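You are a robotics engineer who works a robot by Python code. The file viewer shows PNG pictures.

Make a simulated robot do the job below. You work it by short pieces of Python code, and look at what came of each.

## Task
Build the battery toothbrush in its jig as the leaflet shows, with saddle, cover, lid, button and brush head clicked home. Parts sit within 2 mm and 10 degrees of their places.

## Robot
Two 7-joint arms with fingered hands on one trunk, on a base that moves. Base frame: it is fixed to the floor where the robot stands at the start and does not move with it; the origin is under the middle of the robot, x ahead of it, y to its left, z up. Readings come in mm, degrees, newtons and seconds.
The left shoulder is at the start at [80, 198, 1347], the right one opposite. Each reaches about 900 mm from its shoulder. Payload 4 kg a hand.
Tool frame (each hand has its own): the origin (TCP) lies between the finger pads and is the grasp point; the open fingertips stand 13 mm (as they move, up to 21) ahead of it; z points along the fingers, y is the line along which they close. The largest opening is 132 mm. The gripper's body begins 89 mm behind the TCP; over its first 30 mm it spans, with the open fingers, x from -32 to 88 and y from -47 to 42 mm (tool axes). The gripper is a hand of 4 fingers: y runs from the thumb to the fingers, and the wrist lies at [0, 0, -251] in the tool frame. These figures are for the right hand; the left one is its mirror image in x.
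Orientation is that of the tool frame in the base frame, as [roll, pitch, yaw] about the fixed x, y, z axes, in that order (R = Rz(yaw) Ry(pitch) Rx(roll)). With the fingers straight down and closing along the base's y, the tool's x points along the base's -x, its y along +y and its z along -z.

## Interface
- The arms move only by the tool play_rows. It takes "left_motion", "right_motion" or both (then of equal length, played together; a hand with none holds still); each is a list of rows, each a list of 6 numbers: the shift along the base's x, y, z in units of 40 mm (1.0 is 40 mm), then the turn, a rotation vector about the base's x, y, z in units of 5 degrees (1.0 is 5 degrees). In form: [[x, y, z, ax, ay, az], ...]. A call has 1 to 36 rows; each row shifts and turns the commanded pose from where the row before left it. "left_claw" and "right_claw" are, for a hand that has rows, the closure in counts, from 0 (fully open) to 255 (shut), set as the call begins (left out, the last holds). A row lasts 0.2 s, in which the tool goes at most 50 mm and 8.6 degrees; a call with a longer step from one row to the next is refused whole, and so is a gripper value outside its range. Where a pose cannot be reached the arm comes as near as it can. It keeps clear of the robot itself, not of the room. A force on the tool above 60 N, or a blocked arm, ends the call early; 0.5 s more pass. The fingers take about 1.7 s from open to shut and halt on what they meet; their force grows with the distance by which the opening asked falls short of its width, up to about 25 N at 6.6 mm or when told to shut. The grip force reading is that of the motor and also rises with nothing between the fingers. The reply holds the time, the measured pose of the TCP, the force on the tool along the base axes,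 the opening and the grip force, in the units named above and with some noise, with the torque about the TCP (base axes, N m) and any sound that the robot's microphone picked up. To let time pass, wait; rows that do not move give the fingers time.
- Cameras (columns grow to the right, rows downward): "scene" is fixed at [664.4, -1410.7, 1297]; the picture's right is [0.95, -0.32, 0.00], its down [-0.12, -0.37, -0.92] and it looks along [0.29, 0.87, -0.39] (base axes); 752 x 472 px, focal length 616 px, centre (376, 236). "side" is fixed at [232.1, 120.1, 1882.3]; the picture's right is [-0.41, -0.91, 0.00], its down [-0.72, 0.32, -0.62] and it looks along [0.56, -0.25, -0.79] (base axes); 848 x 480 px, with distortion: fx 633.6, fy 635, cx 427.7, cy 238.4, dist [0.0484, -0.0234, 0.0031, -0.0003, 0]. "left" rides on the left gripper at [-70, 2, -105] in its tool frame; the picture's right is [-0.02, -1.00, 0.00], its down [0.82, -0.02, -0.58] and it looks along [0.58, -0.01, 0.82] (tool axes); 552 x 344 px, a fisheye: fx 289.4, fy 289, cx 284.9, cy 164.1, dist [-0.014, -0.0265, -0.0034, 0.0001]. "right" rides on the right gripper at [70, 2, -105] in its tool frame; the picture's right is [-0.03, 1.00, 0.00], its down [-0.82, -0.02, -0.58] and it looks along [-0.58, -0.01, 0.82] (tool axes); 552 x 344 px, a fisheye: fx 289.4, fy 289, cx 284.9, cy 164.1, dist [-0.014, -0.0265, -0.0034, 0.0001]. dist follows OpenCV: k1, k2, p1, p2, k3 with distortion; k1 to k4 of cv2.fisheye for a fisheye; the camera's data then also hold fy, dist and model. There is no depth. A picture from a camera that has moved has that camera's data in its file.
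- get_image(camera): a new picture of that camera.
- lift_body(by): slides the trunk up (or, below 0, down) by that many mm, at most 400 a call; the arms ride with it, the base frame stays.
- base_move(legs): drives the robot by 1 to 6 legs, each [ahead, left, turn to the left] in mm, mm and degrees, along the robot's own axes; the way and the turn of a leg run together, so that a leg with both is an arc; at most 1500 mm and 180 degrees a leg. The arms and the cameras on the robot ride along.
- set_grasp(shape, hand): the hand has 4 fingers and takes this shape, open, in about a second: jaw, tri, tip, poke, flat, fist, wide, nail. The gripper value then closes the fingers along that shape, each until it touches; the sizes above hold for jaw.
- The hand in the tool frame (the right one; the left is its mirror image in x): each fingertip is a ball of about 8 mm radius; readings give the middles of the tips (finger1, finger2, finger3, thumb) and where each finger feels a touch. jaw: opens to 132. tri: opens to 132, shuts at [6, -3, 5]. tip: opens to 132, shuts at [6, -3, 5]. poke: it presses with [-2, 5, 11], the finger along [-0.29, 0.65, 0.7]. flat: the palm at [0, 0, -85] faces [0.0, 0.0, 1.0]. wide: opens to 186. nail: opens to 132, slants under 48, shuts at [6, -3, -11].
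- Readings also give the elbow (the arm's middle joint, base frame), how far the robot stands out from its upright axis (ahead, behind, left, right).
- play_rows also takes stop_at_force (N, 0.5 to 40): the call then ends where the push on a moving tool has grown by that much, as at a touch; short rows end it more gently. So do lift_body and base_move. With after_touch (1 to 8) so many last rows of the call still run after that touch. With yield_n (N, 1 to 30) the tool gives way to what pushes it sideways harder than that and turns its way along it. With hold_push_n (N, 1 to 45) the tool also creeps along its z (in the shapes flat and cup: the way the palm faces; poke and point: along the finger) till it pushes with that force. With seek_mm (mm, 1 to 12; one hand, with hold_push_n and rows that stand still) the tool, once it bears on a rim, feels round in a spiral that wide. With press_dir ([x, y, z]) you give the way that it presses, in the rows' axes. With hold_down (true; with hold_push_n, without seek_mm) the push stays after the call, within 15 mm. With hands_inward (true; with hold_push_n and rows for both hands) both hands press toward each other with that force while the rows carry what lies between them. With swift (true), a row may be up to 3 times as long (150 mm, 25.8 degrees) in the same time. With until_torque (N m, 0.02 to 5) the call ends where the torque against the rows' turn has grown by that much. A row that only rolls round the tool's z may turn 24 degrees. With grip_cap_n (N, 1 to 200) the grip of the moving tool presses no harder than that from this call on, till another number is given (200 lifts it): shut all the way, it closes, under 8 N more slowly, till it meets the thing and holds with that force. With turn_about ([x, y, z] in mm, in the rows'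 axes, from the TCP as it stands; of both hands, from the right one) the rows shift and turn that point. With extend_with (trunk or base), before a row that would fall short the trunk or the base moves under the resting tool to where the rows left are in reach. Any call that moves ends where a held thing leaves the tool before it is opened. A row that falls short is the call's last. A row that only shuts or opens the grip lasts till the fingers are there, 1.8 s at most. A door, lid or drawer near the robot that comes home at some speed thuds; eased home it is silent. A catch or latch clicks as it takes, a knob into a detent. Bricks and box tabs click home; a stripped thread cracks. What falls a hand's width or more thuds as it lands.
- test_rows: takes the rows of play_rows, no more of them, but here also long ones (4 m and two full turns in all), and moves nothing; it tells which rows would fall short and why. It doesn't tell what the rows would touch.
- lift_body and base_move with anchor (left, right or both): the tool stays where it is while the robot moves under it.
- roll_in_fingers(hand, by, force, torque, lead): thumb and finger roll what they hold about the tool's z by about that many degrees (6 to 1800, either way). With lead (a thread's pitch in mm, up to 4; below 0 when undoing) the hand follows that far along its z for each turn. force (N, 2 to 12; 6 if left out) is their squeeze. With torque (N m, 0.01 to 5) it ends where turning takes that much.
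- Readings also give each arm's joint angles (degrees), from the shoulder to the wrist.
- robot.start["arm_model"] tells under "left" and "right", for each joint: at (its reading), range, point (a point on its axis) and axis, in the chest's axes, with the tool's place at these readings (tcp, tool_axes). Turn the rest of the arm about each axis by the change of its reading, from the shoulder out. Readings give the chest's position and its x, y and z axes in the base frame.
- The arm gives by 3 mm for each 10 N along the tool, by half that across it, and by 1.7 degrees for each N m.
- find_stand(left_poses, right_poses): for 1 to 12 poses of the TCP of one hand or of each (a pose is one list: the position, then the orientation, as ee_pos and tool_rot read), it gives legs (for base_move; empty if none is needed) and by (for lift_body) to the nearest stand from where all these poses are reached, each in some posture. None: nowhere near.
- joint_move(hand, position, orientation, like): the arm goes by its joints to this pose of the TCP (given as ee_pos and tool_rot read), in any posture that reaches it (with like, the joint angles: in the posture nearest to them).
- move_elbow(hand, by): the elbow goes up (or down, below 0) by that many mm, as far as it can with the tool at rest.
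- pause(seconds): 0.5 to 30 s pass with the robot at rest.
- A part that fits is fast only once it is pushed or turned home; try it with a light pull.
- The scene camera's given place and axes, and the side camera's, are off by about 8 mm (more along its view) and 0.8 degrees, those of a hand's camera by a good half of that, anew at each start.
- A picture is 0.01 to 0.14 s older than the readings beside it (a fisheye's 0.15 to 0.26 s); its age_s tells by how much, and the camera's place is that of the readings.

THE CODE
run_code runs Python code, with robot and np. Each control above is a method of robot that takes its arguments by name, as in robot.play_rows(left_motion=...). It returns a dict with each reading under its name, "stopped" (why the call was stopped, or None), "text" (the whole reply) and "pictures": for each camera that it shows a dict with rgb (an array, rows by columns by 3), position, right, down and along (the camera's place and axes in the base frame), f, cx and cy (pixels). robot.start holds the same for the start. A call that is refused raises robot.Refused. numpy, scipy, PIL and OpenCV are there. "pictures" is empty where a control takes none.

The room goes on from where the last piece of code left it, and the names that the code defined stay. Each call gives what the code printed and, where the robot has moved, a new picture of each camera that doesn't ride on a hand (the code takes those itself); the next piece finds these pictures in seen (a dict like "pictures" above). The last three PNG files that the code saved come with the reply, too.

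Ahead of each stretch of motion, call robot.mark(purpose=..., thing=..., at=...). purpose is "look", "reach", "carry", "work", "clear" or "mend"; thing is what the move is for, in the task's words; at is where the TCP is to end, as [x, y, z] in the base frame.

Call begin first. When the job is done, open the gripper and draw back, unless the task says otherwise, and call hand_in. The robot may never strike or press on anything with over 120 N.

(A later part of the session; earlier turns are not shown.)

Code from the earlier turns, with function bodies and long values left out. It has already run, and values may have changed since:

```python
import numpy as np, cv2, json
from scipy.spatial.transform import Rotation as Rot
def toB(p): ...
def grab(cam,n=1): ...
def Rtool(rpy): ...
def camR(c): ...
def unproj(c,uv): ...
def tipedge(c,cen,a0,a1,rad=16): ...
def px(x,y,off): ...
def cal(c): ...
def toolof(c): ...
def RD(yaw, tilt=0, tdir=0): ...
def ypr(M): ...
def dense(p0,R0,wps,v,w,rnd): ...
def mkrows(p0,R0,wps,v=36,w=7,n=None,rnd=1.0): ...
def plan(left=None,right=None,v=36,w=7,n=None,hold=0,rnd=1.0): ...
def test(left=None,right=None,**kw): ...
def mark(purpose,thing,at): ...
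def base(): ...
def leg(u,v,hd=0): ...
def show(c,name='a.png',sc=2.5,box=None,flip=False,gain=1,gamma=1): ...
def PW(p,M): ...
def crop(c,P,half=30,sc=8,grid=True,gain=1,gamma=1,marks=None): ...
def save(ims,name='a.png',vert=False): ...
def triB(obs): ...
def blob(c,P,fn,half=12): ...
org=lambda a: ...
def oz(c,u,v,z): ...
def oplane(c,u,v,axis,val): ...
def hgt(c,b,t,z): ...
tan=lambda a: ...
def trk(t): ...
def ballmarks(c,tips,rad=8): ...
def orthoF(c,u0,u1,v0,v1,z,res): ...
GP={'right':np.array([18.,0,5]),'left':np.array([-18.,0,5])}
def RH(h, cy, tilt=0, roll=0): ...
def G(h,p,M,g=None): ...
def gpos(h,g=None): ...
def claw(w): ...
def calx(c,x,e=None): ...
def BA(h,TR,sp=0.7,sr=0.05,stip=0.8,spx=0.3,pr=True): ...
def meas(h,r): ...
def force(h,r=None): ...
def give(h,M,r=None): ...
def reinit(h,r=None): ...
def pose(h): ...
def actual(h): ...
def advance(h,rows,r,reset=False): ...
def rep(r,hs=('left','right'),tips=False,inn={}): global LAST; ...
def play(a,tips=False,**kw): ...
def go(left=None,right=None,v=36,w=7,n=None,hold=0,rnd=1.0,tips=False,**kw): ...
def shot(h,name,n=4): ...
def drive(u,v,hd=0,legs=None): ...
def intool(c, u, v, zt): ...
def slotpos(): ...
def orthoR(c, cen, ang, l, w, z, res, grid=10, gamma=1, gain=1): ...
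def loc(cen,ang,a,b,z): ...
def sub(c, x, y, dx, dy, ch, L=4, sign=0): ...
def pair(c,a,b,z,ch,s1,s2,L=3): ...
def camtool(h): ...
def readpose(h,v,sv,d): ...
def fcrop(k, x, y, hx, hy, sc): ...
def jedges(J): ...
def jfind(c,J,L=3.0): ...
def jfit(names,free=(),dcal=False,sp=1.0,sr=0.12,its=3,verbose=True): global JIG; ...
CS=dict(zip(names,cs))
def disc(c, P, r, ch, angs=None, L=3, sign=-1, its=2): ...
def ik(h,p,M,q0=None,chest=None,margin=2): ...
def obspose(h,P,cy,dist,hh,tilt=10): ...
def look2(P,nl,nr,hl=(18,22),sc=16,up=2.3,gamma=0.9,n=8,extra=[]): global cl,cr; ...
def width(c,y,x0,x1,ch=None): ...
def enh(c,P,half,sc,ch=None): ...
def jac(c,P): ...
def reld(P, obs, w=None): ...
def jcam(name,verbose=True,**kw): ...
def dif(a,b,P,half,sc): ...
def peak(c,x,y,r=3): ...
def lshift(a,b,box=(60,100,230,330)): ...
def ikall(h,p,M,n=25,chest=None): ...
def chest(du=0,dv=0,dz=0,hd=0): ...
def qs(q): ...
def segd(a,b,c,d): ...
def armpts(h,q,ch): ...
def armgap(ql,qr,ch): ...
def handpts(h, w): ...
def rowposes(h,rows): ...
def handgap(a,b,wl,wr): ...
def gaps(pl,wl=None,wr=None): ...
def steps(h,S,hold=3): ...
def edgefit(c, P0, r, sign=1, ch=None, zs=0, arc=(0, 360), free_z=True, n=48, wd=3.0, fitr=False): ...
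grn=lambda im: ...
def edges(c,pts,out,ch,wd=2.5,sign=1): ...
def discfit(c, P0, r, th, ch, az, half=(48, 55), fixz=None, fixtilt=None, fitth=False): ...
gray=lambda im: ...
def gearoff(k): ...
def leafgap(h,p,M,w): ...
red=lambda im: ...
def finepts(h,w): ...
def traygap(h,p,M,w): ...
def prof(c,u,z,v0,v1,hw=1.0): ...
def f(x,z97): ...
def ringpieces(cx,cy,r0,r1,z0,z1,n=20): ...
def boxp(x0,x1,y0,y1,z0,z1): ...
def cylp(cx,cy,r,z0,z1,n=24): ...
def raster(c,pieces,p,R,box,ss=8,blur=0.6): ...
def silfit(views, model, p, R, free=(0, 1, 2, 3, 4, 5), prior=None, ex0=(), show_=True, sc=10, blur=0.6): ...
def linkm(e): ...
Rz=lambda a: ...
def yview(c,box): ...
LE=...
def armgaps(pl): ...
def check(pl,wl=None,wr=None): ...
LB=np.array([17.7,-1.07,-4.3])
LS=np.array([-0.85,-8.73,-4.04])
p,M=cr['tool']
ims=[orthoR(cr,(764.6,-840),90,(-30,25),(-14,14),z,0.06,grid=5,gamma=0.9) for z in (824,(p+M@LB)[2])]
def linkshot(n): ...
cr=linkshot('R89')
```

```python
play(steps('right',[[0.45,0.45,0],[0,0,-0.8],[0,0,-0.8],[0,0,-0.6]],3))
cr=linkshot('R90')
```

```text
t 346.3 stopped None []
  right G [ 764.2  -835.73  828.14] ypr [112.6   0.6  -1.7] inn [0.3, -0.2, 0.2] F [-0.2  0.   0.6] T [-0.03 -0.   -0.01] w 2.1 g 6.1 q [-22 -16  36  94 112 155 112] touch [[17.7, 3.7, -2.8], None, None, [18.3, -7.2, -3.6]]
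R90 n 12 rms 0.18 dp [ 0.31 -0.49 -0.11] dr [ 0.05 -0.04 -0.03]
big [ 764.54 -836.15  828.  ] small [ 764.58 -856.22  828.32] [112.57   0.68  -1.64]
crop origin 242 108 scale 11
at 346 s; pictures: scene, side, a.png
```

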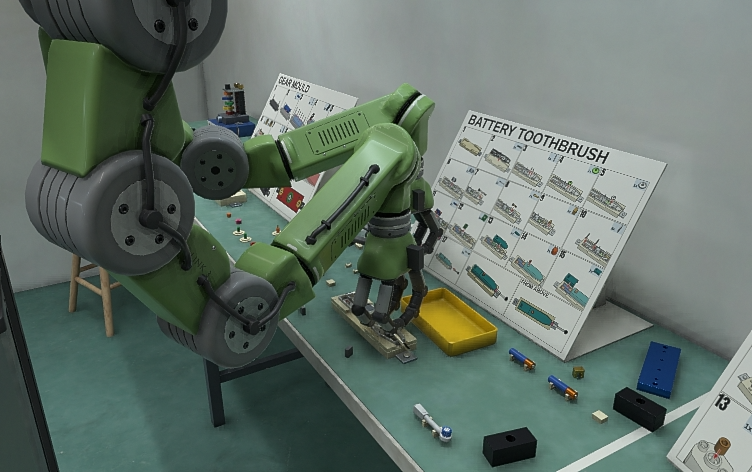

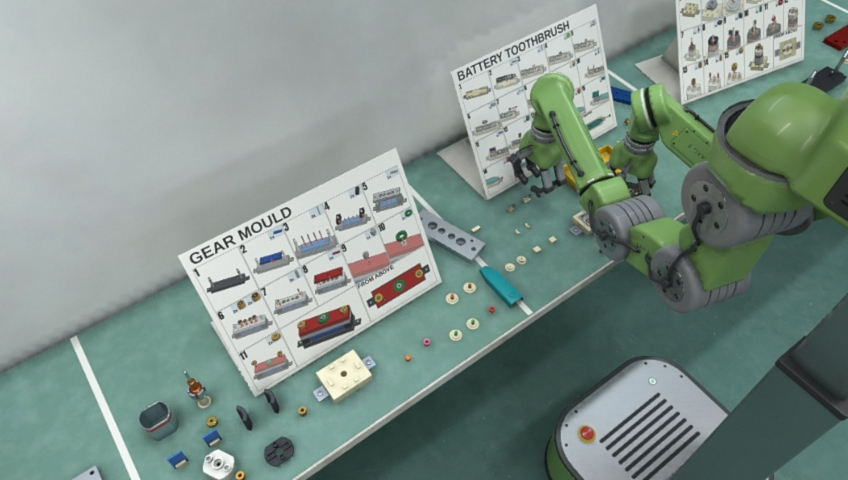

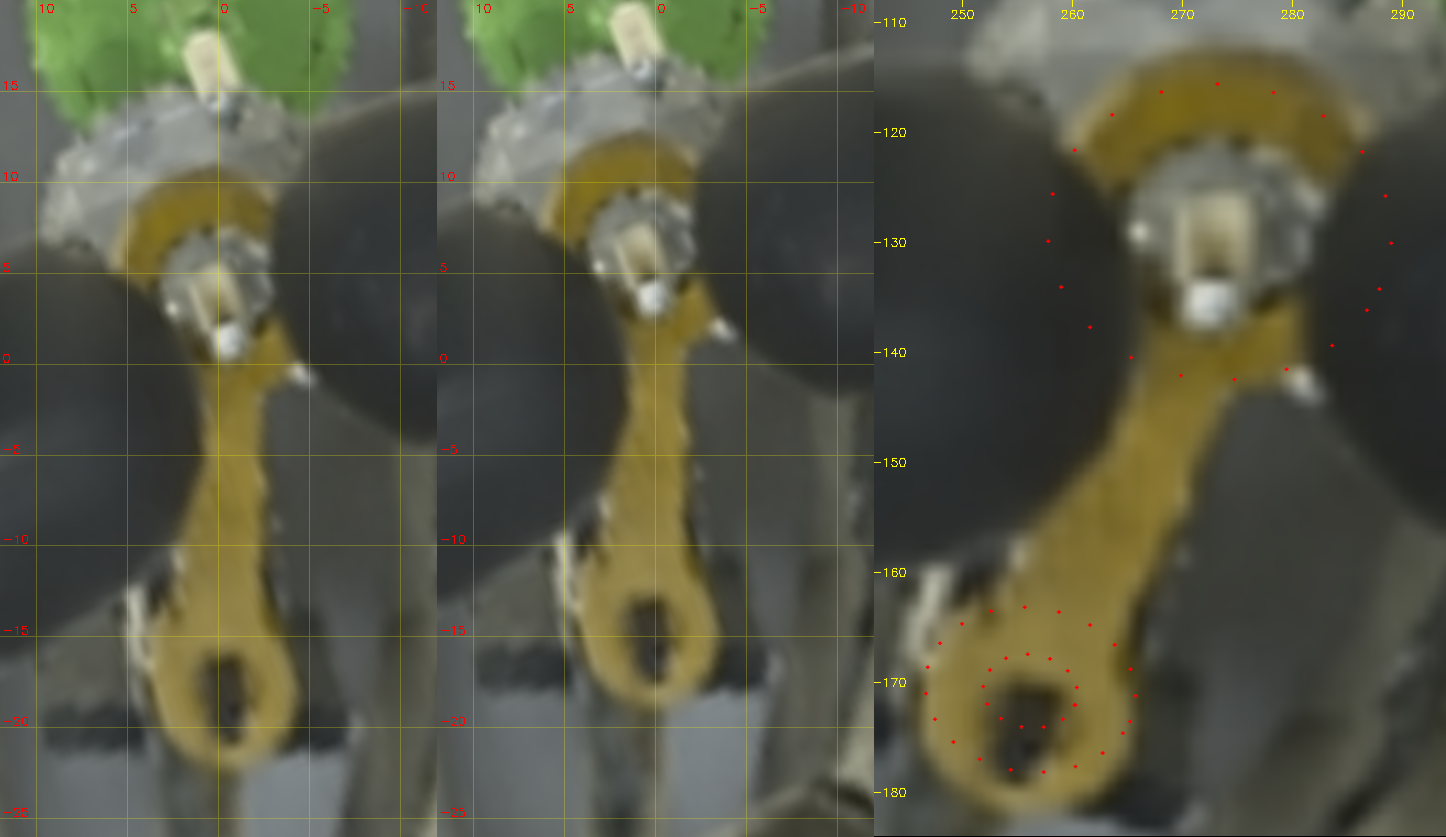

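```python
mark('mend','shaft',(764.2,-837.6,830.3))
play(steps('right',[[0,0,1.2],[0,0,1.0],[0,-0.7,0],[0,-0.7,0],[0,-0.6,0]],3))
cr=linkshot('R91')
s=grab('scene',8)
J=[(764.6+a*24.9,-893.35,z) for a in (-1,1) for z in (800,818)]
save([crop(s,(764.6,-885,818),(30,26),18,marks=[(J,(0,255,255)),([(764.6,v,821.7) for v in (-862,-875,-887,-896.5,-913)],(255,0,0))])],'c.png')
```

```text
t 348.0 stopped None []
  right G [ 764.13 -837.74  830.21] ypr [112.6   0.7  -1.7] inn [-0.3, -0.1, -0.7] F [-0.   0.1 -0.2] T [-0.01  0.01  0.  ] w 2.1 g 5.5 q [-21 -16  37  94 112 155 112] touch [[18.0, 3.5, -2.6], None, None, [18.2, -5.7, -3.4]]
R91 n 16 rms 0.33 dp [ 0.72 -0.63 -0.55] dr [ 0.   -0.02 -0.1 ]
big [ 764.8  -838.4   829.67] small [ 764.82 -858.46  830.  ] [112.5    0.68  -1.69]
crop origin 242 108 scale 11
crop origin 366 313 scale 18
at 348 s; pictures: scene, side, a.png, c.png
```

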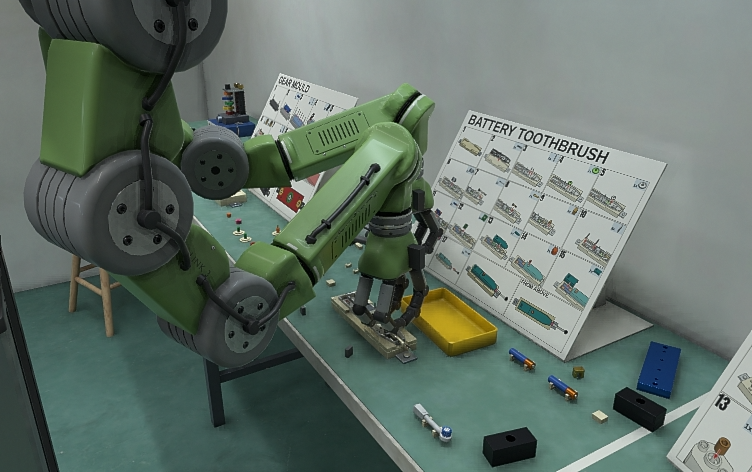

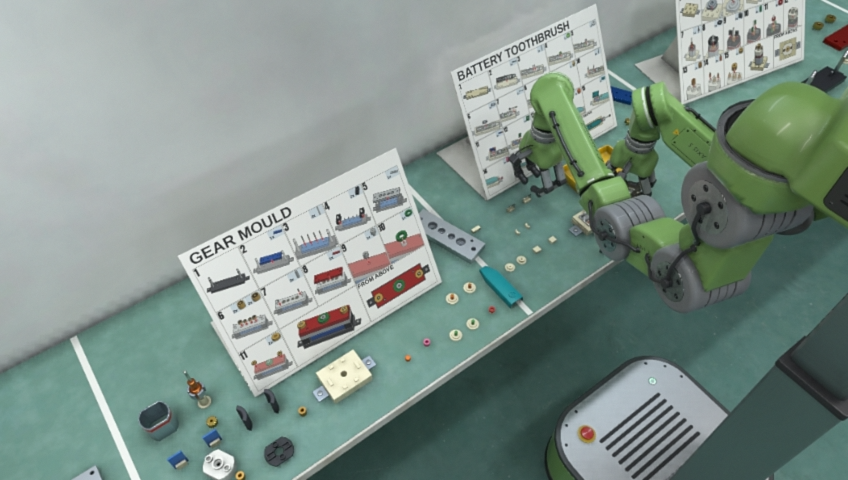

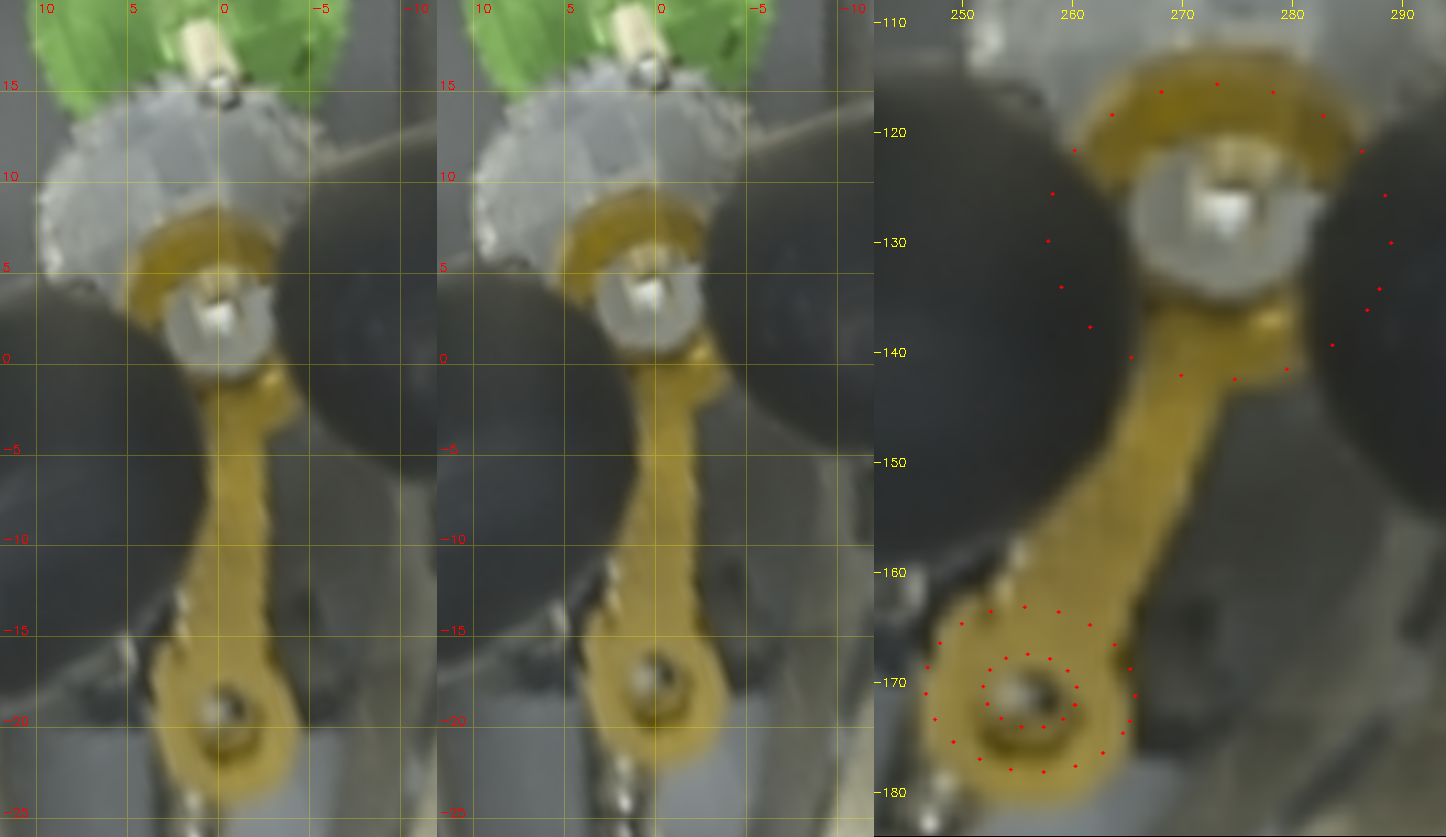

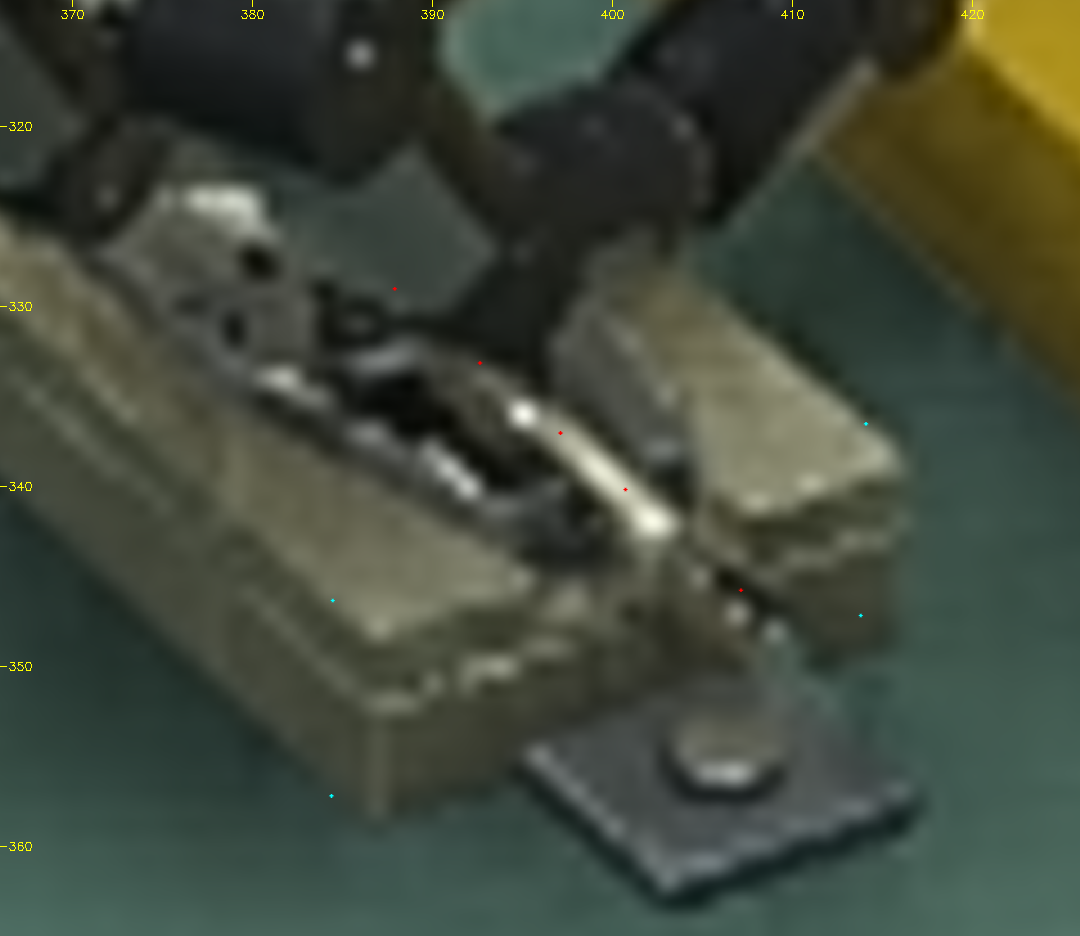

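```python
c=CS['R91']
ims=[orthoR(c,(764.6,-860),90,(-60,15),(-15,15),z,0.08,grid=5,gamma=0.75,gain=1.35) for z in (824.2,820.5)]+[orthoR(CS['R89'],(764.6,-860),90,(-60,15),(-15,15),824.2,0.08,grid=5,gamma=0.75,gain=1.35)]
save(ims,'a.png')
save([cv2.resize(c['rgb'],None,fx=2.6,fy=2.6,interpolation=cv2.INTER_CUBIC)],'b.png')
```

```text
at 348 s; pictures: a.png, b.png
```

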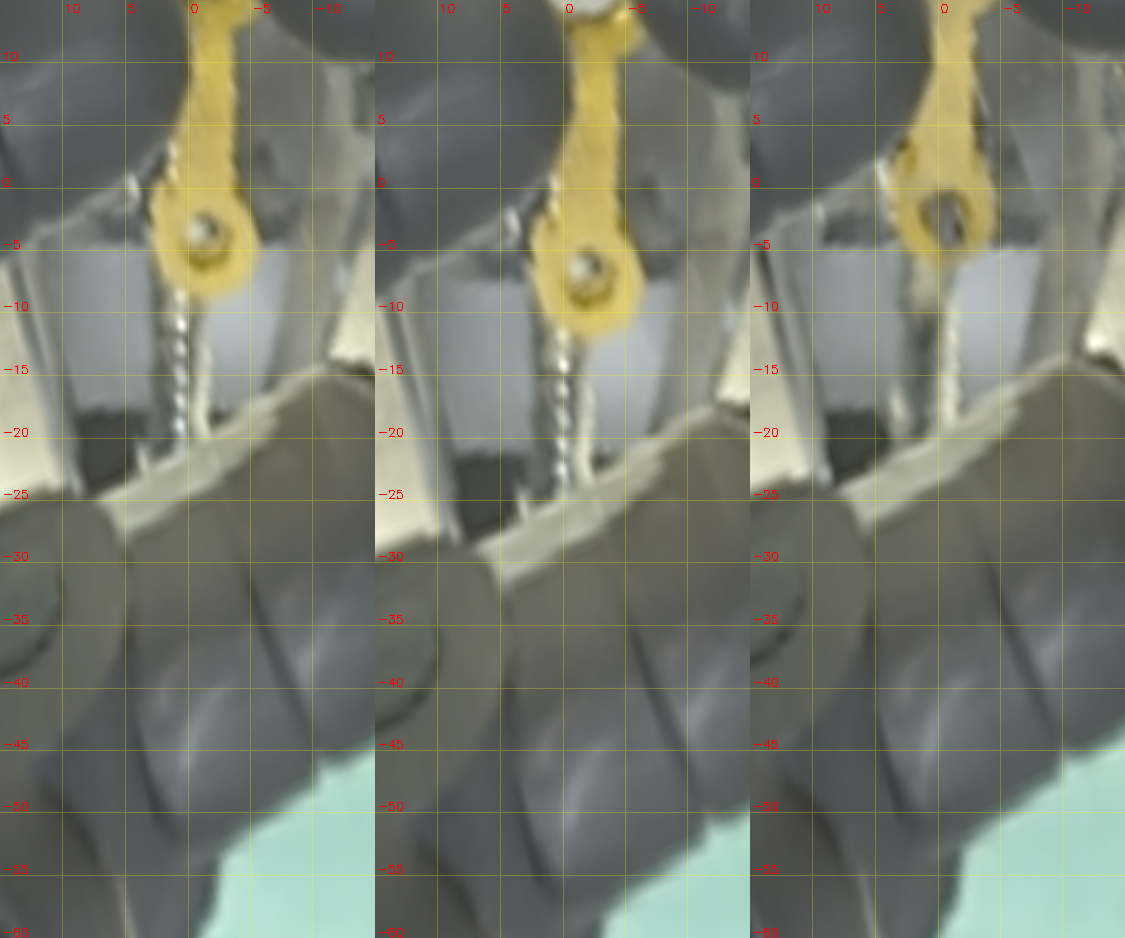

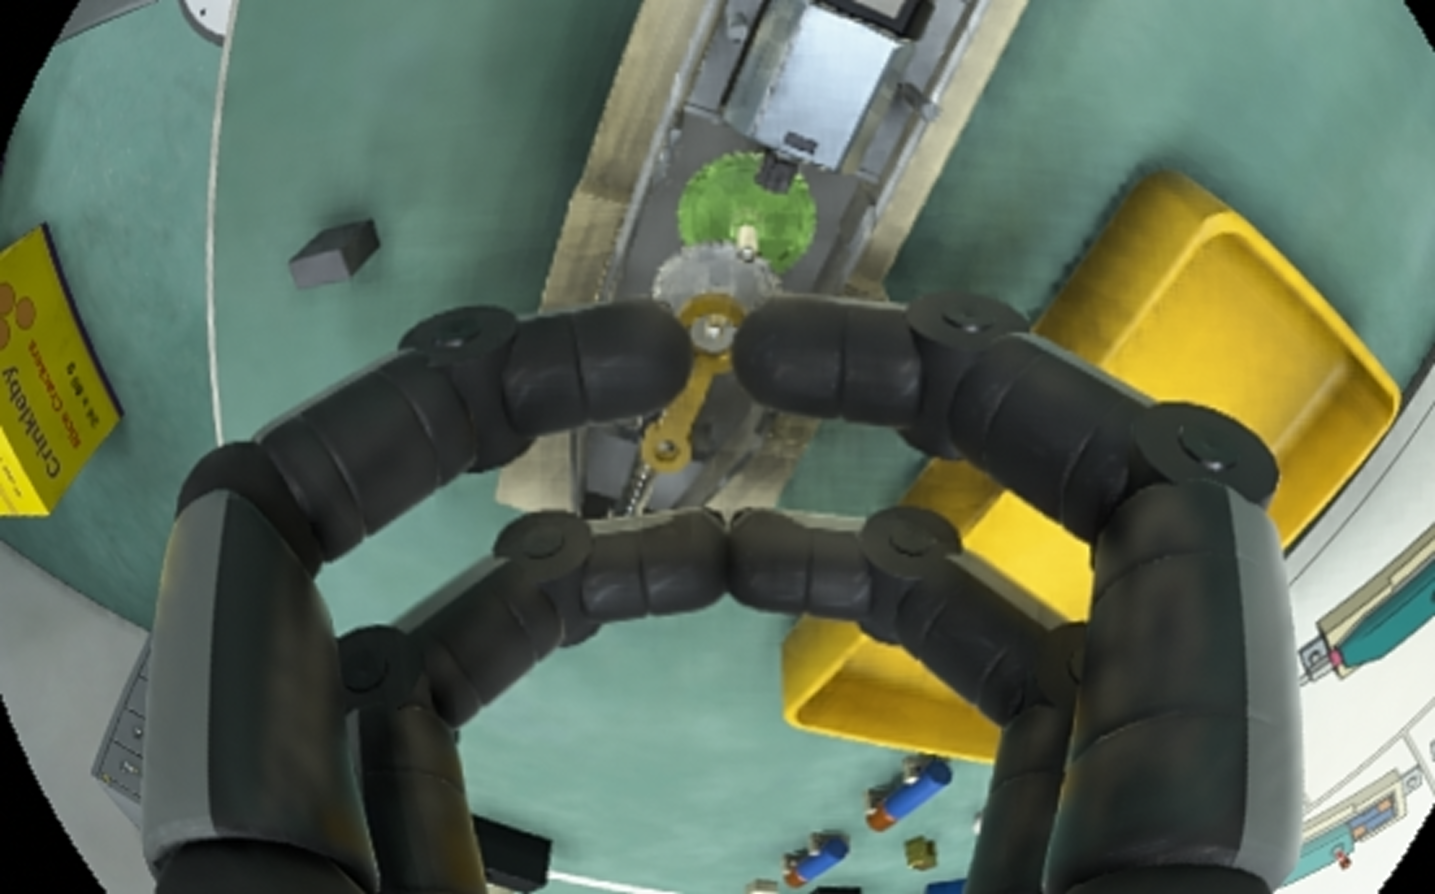

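```python
mark('look','shaft',(764.1,-837,830.5))
g=gpos('right')
go(right=[G('right',g+[0,0.9,0.4],RH('right',96,2))],w=6,hold=3)
shot('right','R92',8);c=jcam('R92');p,M=c['tool'];print('big',p+M@LB,'small',p+M@LS,ypr(M),toB(c['position']))
save([orthoR(c,(764.6,-850),90,(-25,30),(-14,14),z,0.06,grid=5,gamma=0.8,gain=1.2) for z in (824.2,828.6,832)],'a.png')
```

```text
t 349.7 stopped None []
  right G [ 764.18 -836.82  830.56] ypr [95.9  0.2 -2. ] inn [0.2, 0.1, -0.2] F [-0.   0.   0.6] T [-0.02 -0.03  0.01] w 2.1 g 5.9 q [-22 -15  35  97 108 159 125] touch [[18.3, 3.9, -2.7], None, None, [17.7, -6.4, -3.2]]
R92 n 19 rms 0.26 dp [ 0.68 -0.71  0.05] dr [ 0.01 -0.   -0.05]
big [ 764.82 -837.51  830.6 ] small [ 759.1  -856.75  830.98] [95.88  0.2  -1.98] [ 764.85 -784.63  919.97]
at 350 s; pictures: scene, side, a.png
```

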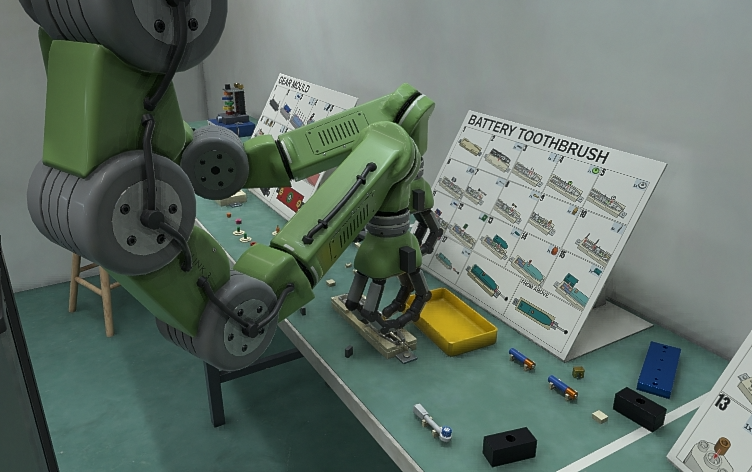

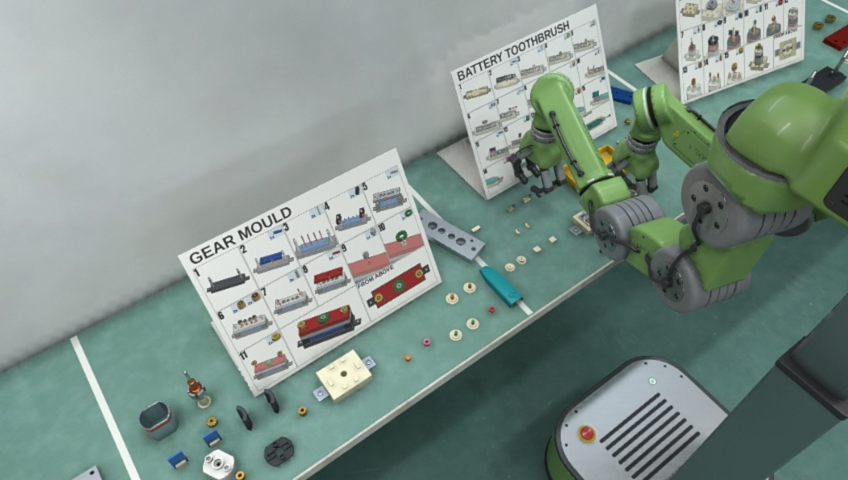

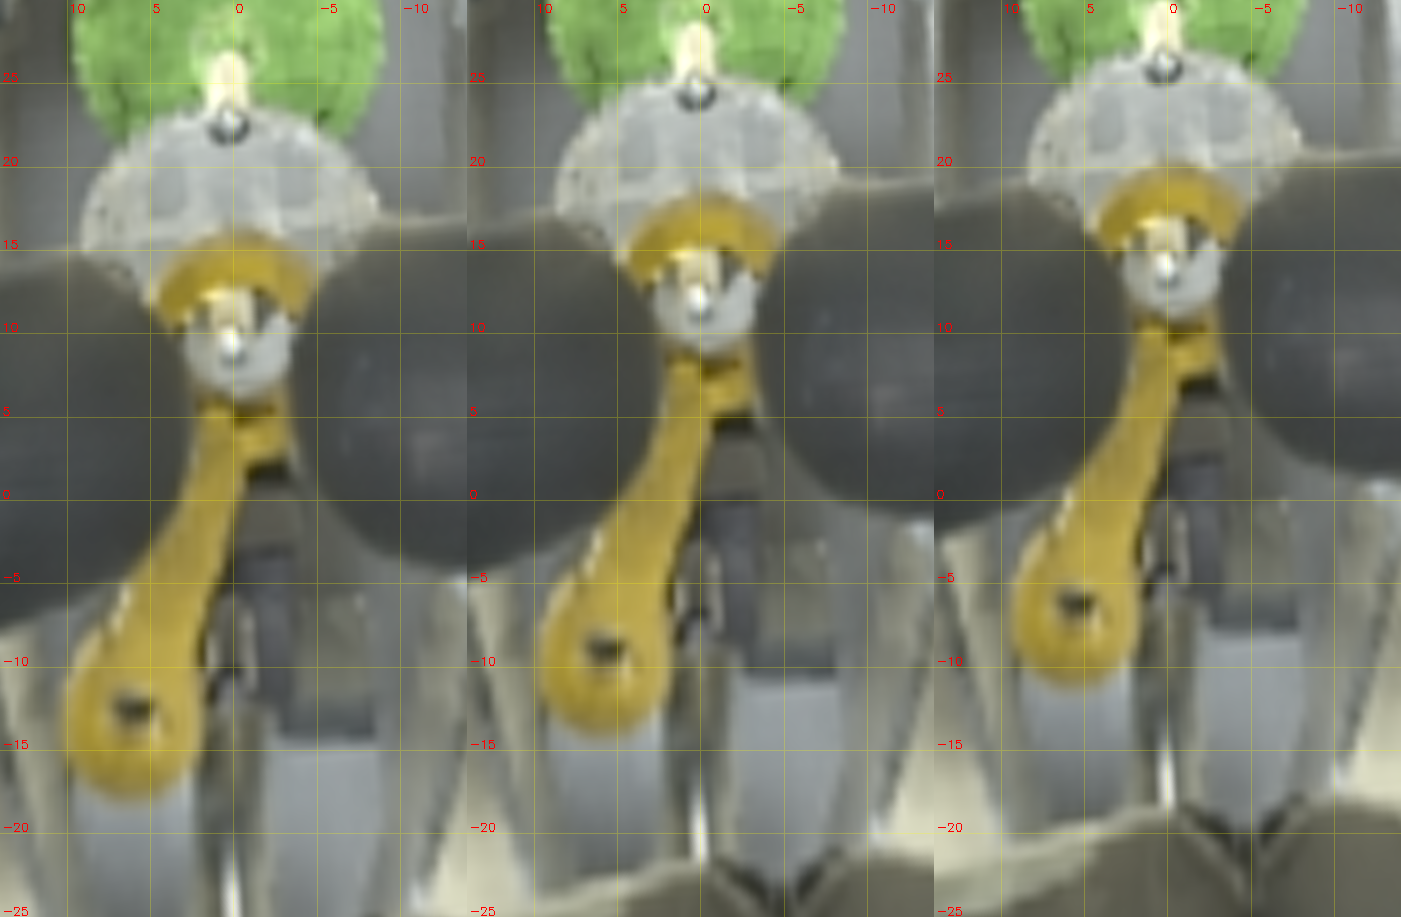

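```python
out=[]
for k in ('R88','R91','R92'):
    c=CS[k];p,M=c['tool'];g=p+M@LB
    box=(240,104,296,188)
    a=c['rgbf'][box[1]:box[3],box[0]:box[2]];rel=(a[...,0]-a[...,2])/(a[...,0]+a[...,2]+12)
    m=np.clip((rel-0.06)/0.26,0,1)
    dark=((a.max(2)<80)&(rel<0.08)).astype(np.uint8);yy,xx=np.mgrid[box[1]:box[3],box[0]:box[2]]
    w=np.ones_like(m);w[(np.hypot(xx-243,yy-137)<24.5)|(np.hypot(xx-304,yy-135)<24.5)]=0;w[np.hypot(xx-273.5,yy-128)<7]=0;w[np.hypot(xx-256,yy-172)<5]=0
    d=M@(LS-LB);yaw=np.degrees(np.arctan2(d[1],d[0]))
    LE2=LE.copy();LE2[6]=2.8
    P,Rr,e,cost,ims=silfit([(c,box,m,w)],lambda e:linkm(LE2),g,Rz(yaw),prior=lambda P,R,e,d:[d[2]/0.1,(R[2,1]-0.03)*30])
    print(k,'big',M.T@(P-p),'small',M.T@(P+Rr@[LE[0],0,0]-p),'euler',Rot.from_matrix(Rr).as_euler('ZYX',degrees=True),cost);out+=ims
save(out,'a.png')
```

```text
R88 big [17.6  -0.85 -4.31] small [-0.88 -8.67 -4.07] euler [-90.31  -1.02   1.  ] 16.637940242111576
R91 big [17.48 -0.88 -4.29] small [-0.95 -8.7  -5.66] euler [-90.53  -5.59   1.79] 16.102915550337563
R92 big [17.41 -0.73 -4.3 ] small [-1.   -8.61 -5.56] euler [-107.33   -5.43    1.11] 26.28080535749212
at 350 s; pictures: a.png
```

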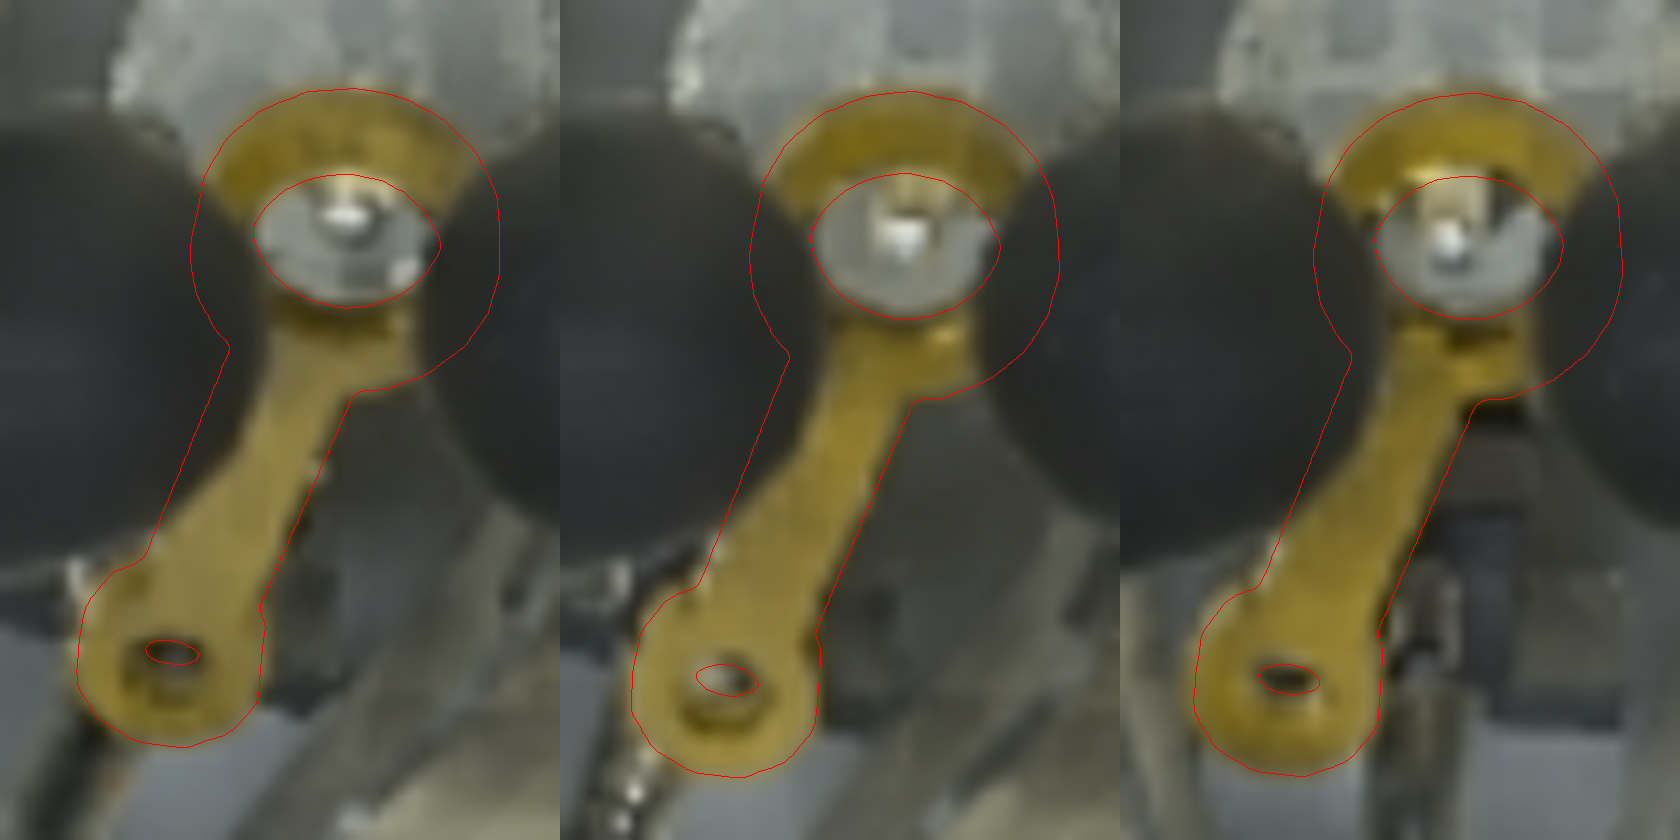

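```python
LB=np.array([17.45,-0.85,-4.3]);LS=np.array([-0.97,-8.65,-5.6]);GP['right']=LB
Rx=lambda a:Rot.from_euler('x',a,degrees=True).as_matrix();Ry=lambda a:Rot.from_euler('y',a,degrees=True).as_matrix()
Ml=Rx(4.8)@RH('right',112.5,2);print(Ml@(LS-LB))
mark('carry','link',(763.7,-836.3,832))
pl=plan(right=[G('right',(763.7,-836.3,832),Ml)],w=6,hold=3);print(robot.test_rows(**pl)['text'][:80])
play(pl)
cr=linkshot('R93')
```

```text
[ -0.18 -20.04   0.27]
every row is in reach
right fingertips at the last pose, as now bent (base frame
t 351.4 stopped None []
  right G [ 763.63 -836.36  832.01] ypr [112.4   0.7   3. ] inn [-0.4, -0.3, -0.0] F [-0.2  0.   0.3] T [-0.01 -0.01  0.01] w 2.1 g 5.7 q [-18 -15  33  98 119 152 114] touch [[18.3, 4.3, -2.6], None, None, [18.2, -6.1, -3.3]]
R93 n 15 rms 0.27 dp [ 0.55 -0.4  -0.43] dr [-0.   -0.01 -0.01]
big [ 764.2  -836.77  831.59] small [ 763.99 -856.81  831.85] [112.42   0.72   2.97]
crop origin 242 108 scale 11
at 351 s; pictures: scene, side, a.png
```

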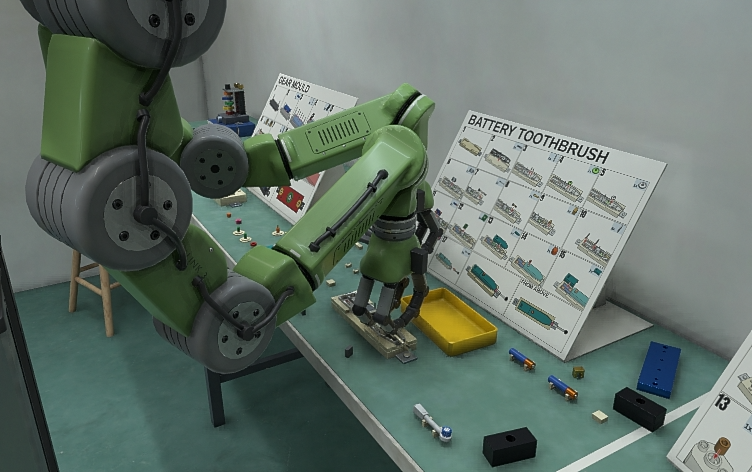

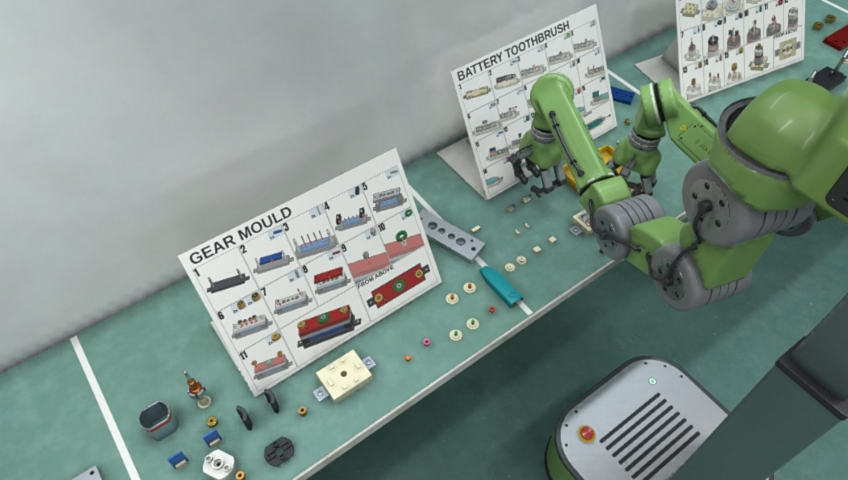

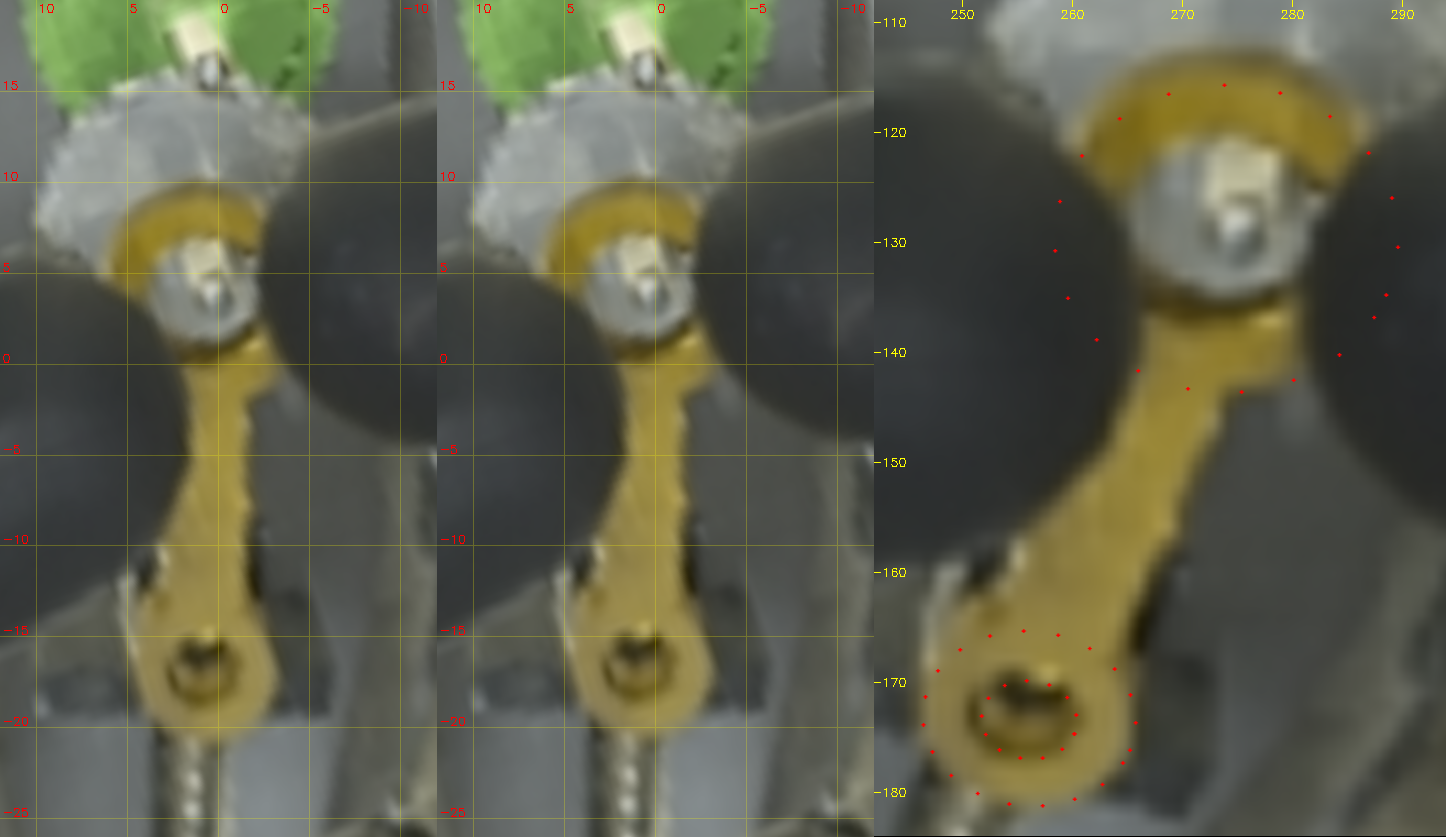

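```python
play(steps('right',[[0.25,-0.2,0],[0,0,-1.0],[0,0,-0.9]],3))
cr=linkshot('R94')
```

```text
t 352.7 stopped None []
  right G [ 763.89 -836.65  830.21] ypr [112.4   0.7   3. ] inn [-0.0, -0.5, 0.5] F [-0.3  0.1  0.2] T [0.   0.01 0.01] w 2.1 g 6.3 q [-18 -15  33  98 120 152 114] touch [[18.0, 4.5, -2.8], None, None, [17.7, -6.5, -2.1]]
R94 n 15 rms 0.16 dp [ 0.39 -0.54 -0.38] dr [-0.01 -0.02 -0.03]
big [ 764.3  -837.2   829.84] small [ 764.07 -857.24  830.1 ] [112.36   0.68   2.96]
crop origin 242 108 scale 11
at 353 s; pictures: scene, side, a.png
```

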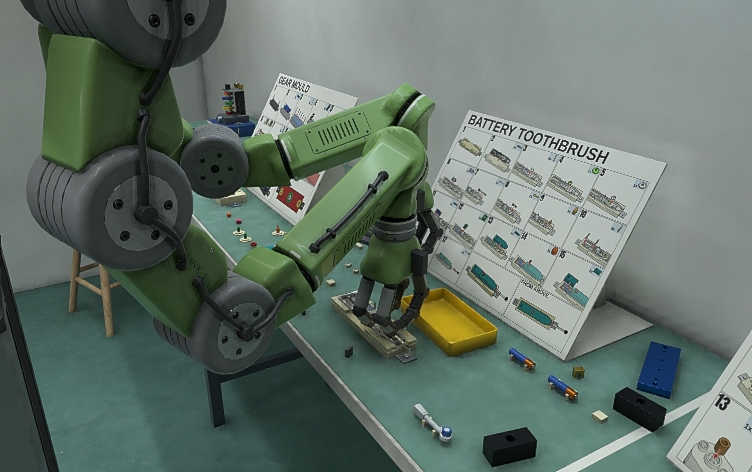

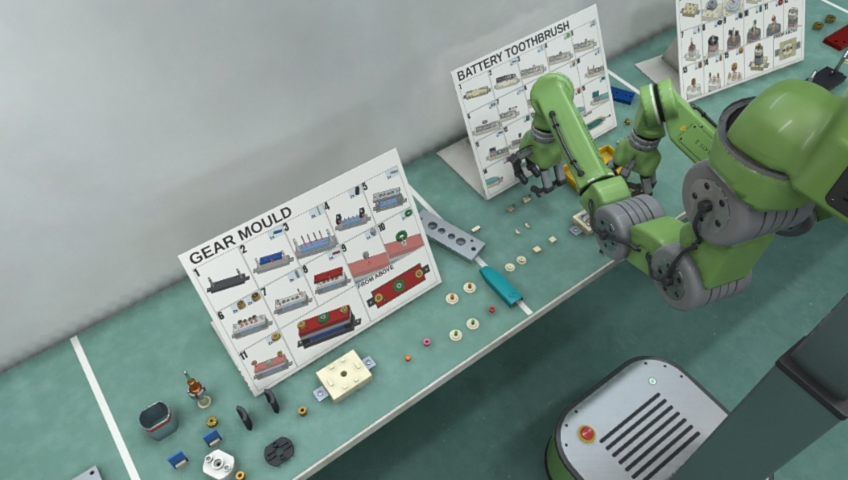

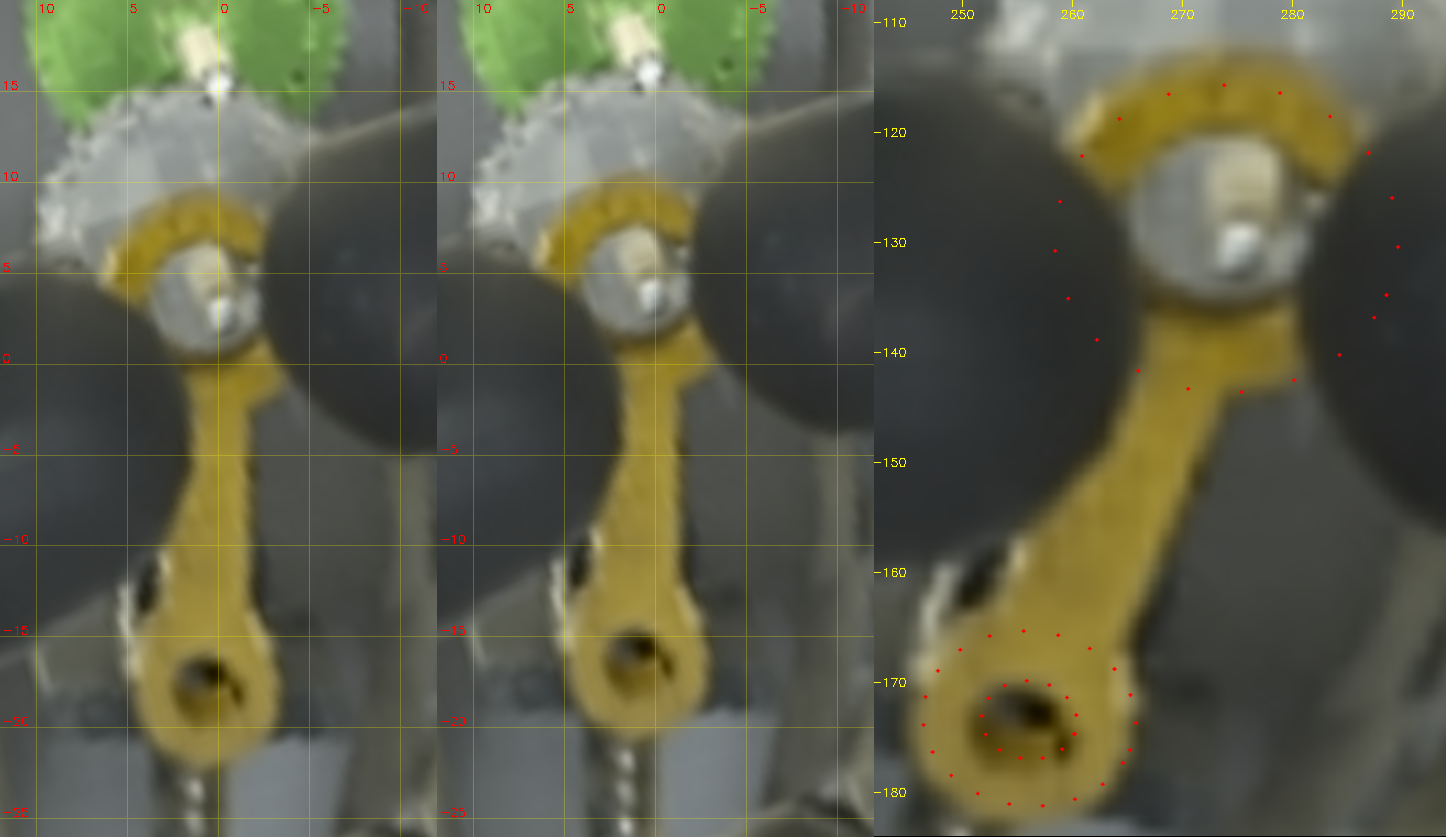

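```python
def linkfit(k,show_=True):
    c=CS[k];p,M=c['tool'];g=p+M@LB;box=(238,104,296,190)
    a=c['rgbf'][box[1]:box[3],box[0]:box[2]];rel=(a[...,0]-a[...,2])/(a[...,0]+a[...,2]+12);m=np.clip((rel-0.06)/0.26,0,1)
    yy,xx=np.mgrid[box[1]:box[3],box[0]:box[2]]
    w=np.ones_like(m);w[(np.hypot(xx-243,yy-137)<24.5)|(np.hypot(xx-304,yy-135)<24.5)]=0;w[np.hypot(xx-273.5,yy-128)<7]=0;w[np.hypot(xx-255.5,yy-173.5)<5.5]=0;w[(xx<252)&(yy<168)]=0
    d=M@(LS-LB);yaw=np.degrees(np.arctan2(d[1],d[0]));LE2=LE.copy();LE2[6]=2.8
    P,Rr,e,cost,ims=silfit([(c,box,m,w)],lambda e:linkm(LE2),g,Rz(yaw),prior=lambda P,R,e,d:[d[2]/0.1,(R[2,1]-0.02)*30])
    S=P+Rr@[LE[0],0,0];print(k,'big',P,'small',S,'tool',M.T@(P-p),M.T@(S-p),'euler',Rot.from_matrix(Rr).as_euler('ZYX',degrees=True));return M.T@(P-p),M.T@(S-p),ims[0]
o=[linkfit(k) for k in ('R89','R93','R94')]
save([x[2] for x in o],'b.png')
save([orthoR(CS['R92'],(764.6,-857),90,(-9,9),(-7,7),z,0.02,grid=1,gamma=0.9,gain=1.8) for z in (824.2,828.5)],'a.png')
```

```text
R89 big [ 764.18 -837.15  830.25] small [ 764.17 -857.22  830.46] tool [17.56 -0.91 -4.31] [-0.97 -8.62 -3.93] euler [-90.02  -0.58   0.74]
R93 big [ 764.13 -836.78  831.59] small [ 764.13 -856.85  831.73] tool [17.47 -0.92 -4.3 ] [-1.07 -8.54 -5.48] euler [-89.99  -0.4    0.77]
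R94 big [ 764.22 -837.13  829.85] small [ 763.93 -857.14  831.47] tool [17.54 -0.9  -4.3 ] [-0.76 -8.7  -6.96] euler [-90.82  -4.65   0.81]
at 353 s; pictures: b.png, a.png
```

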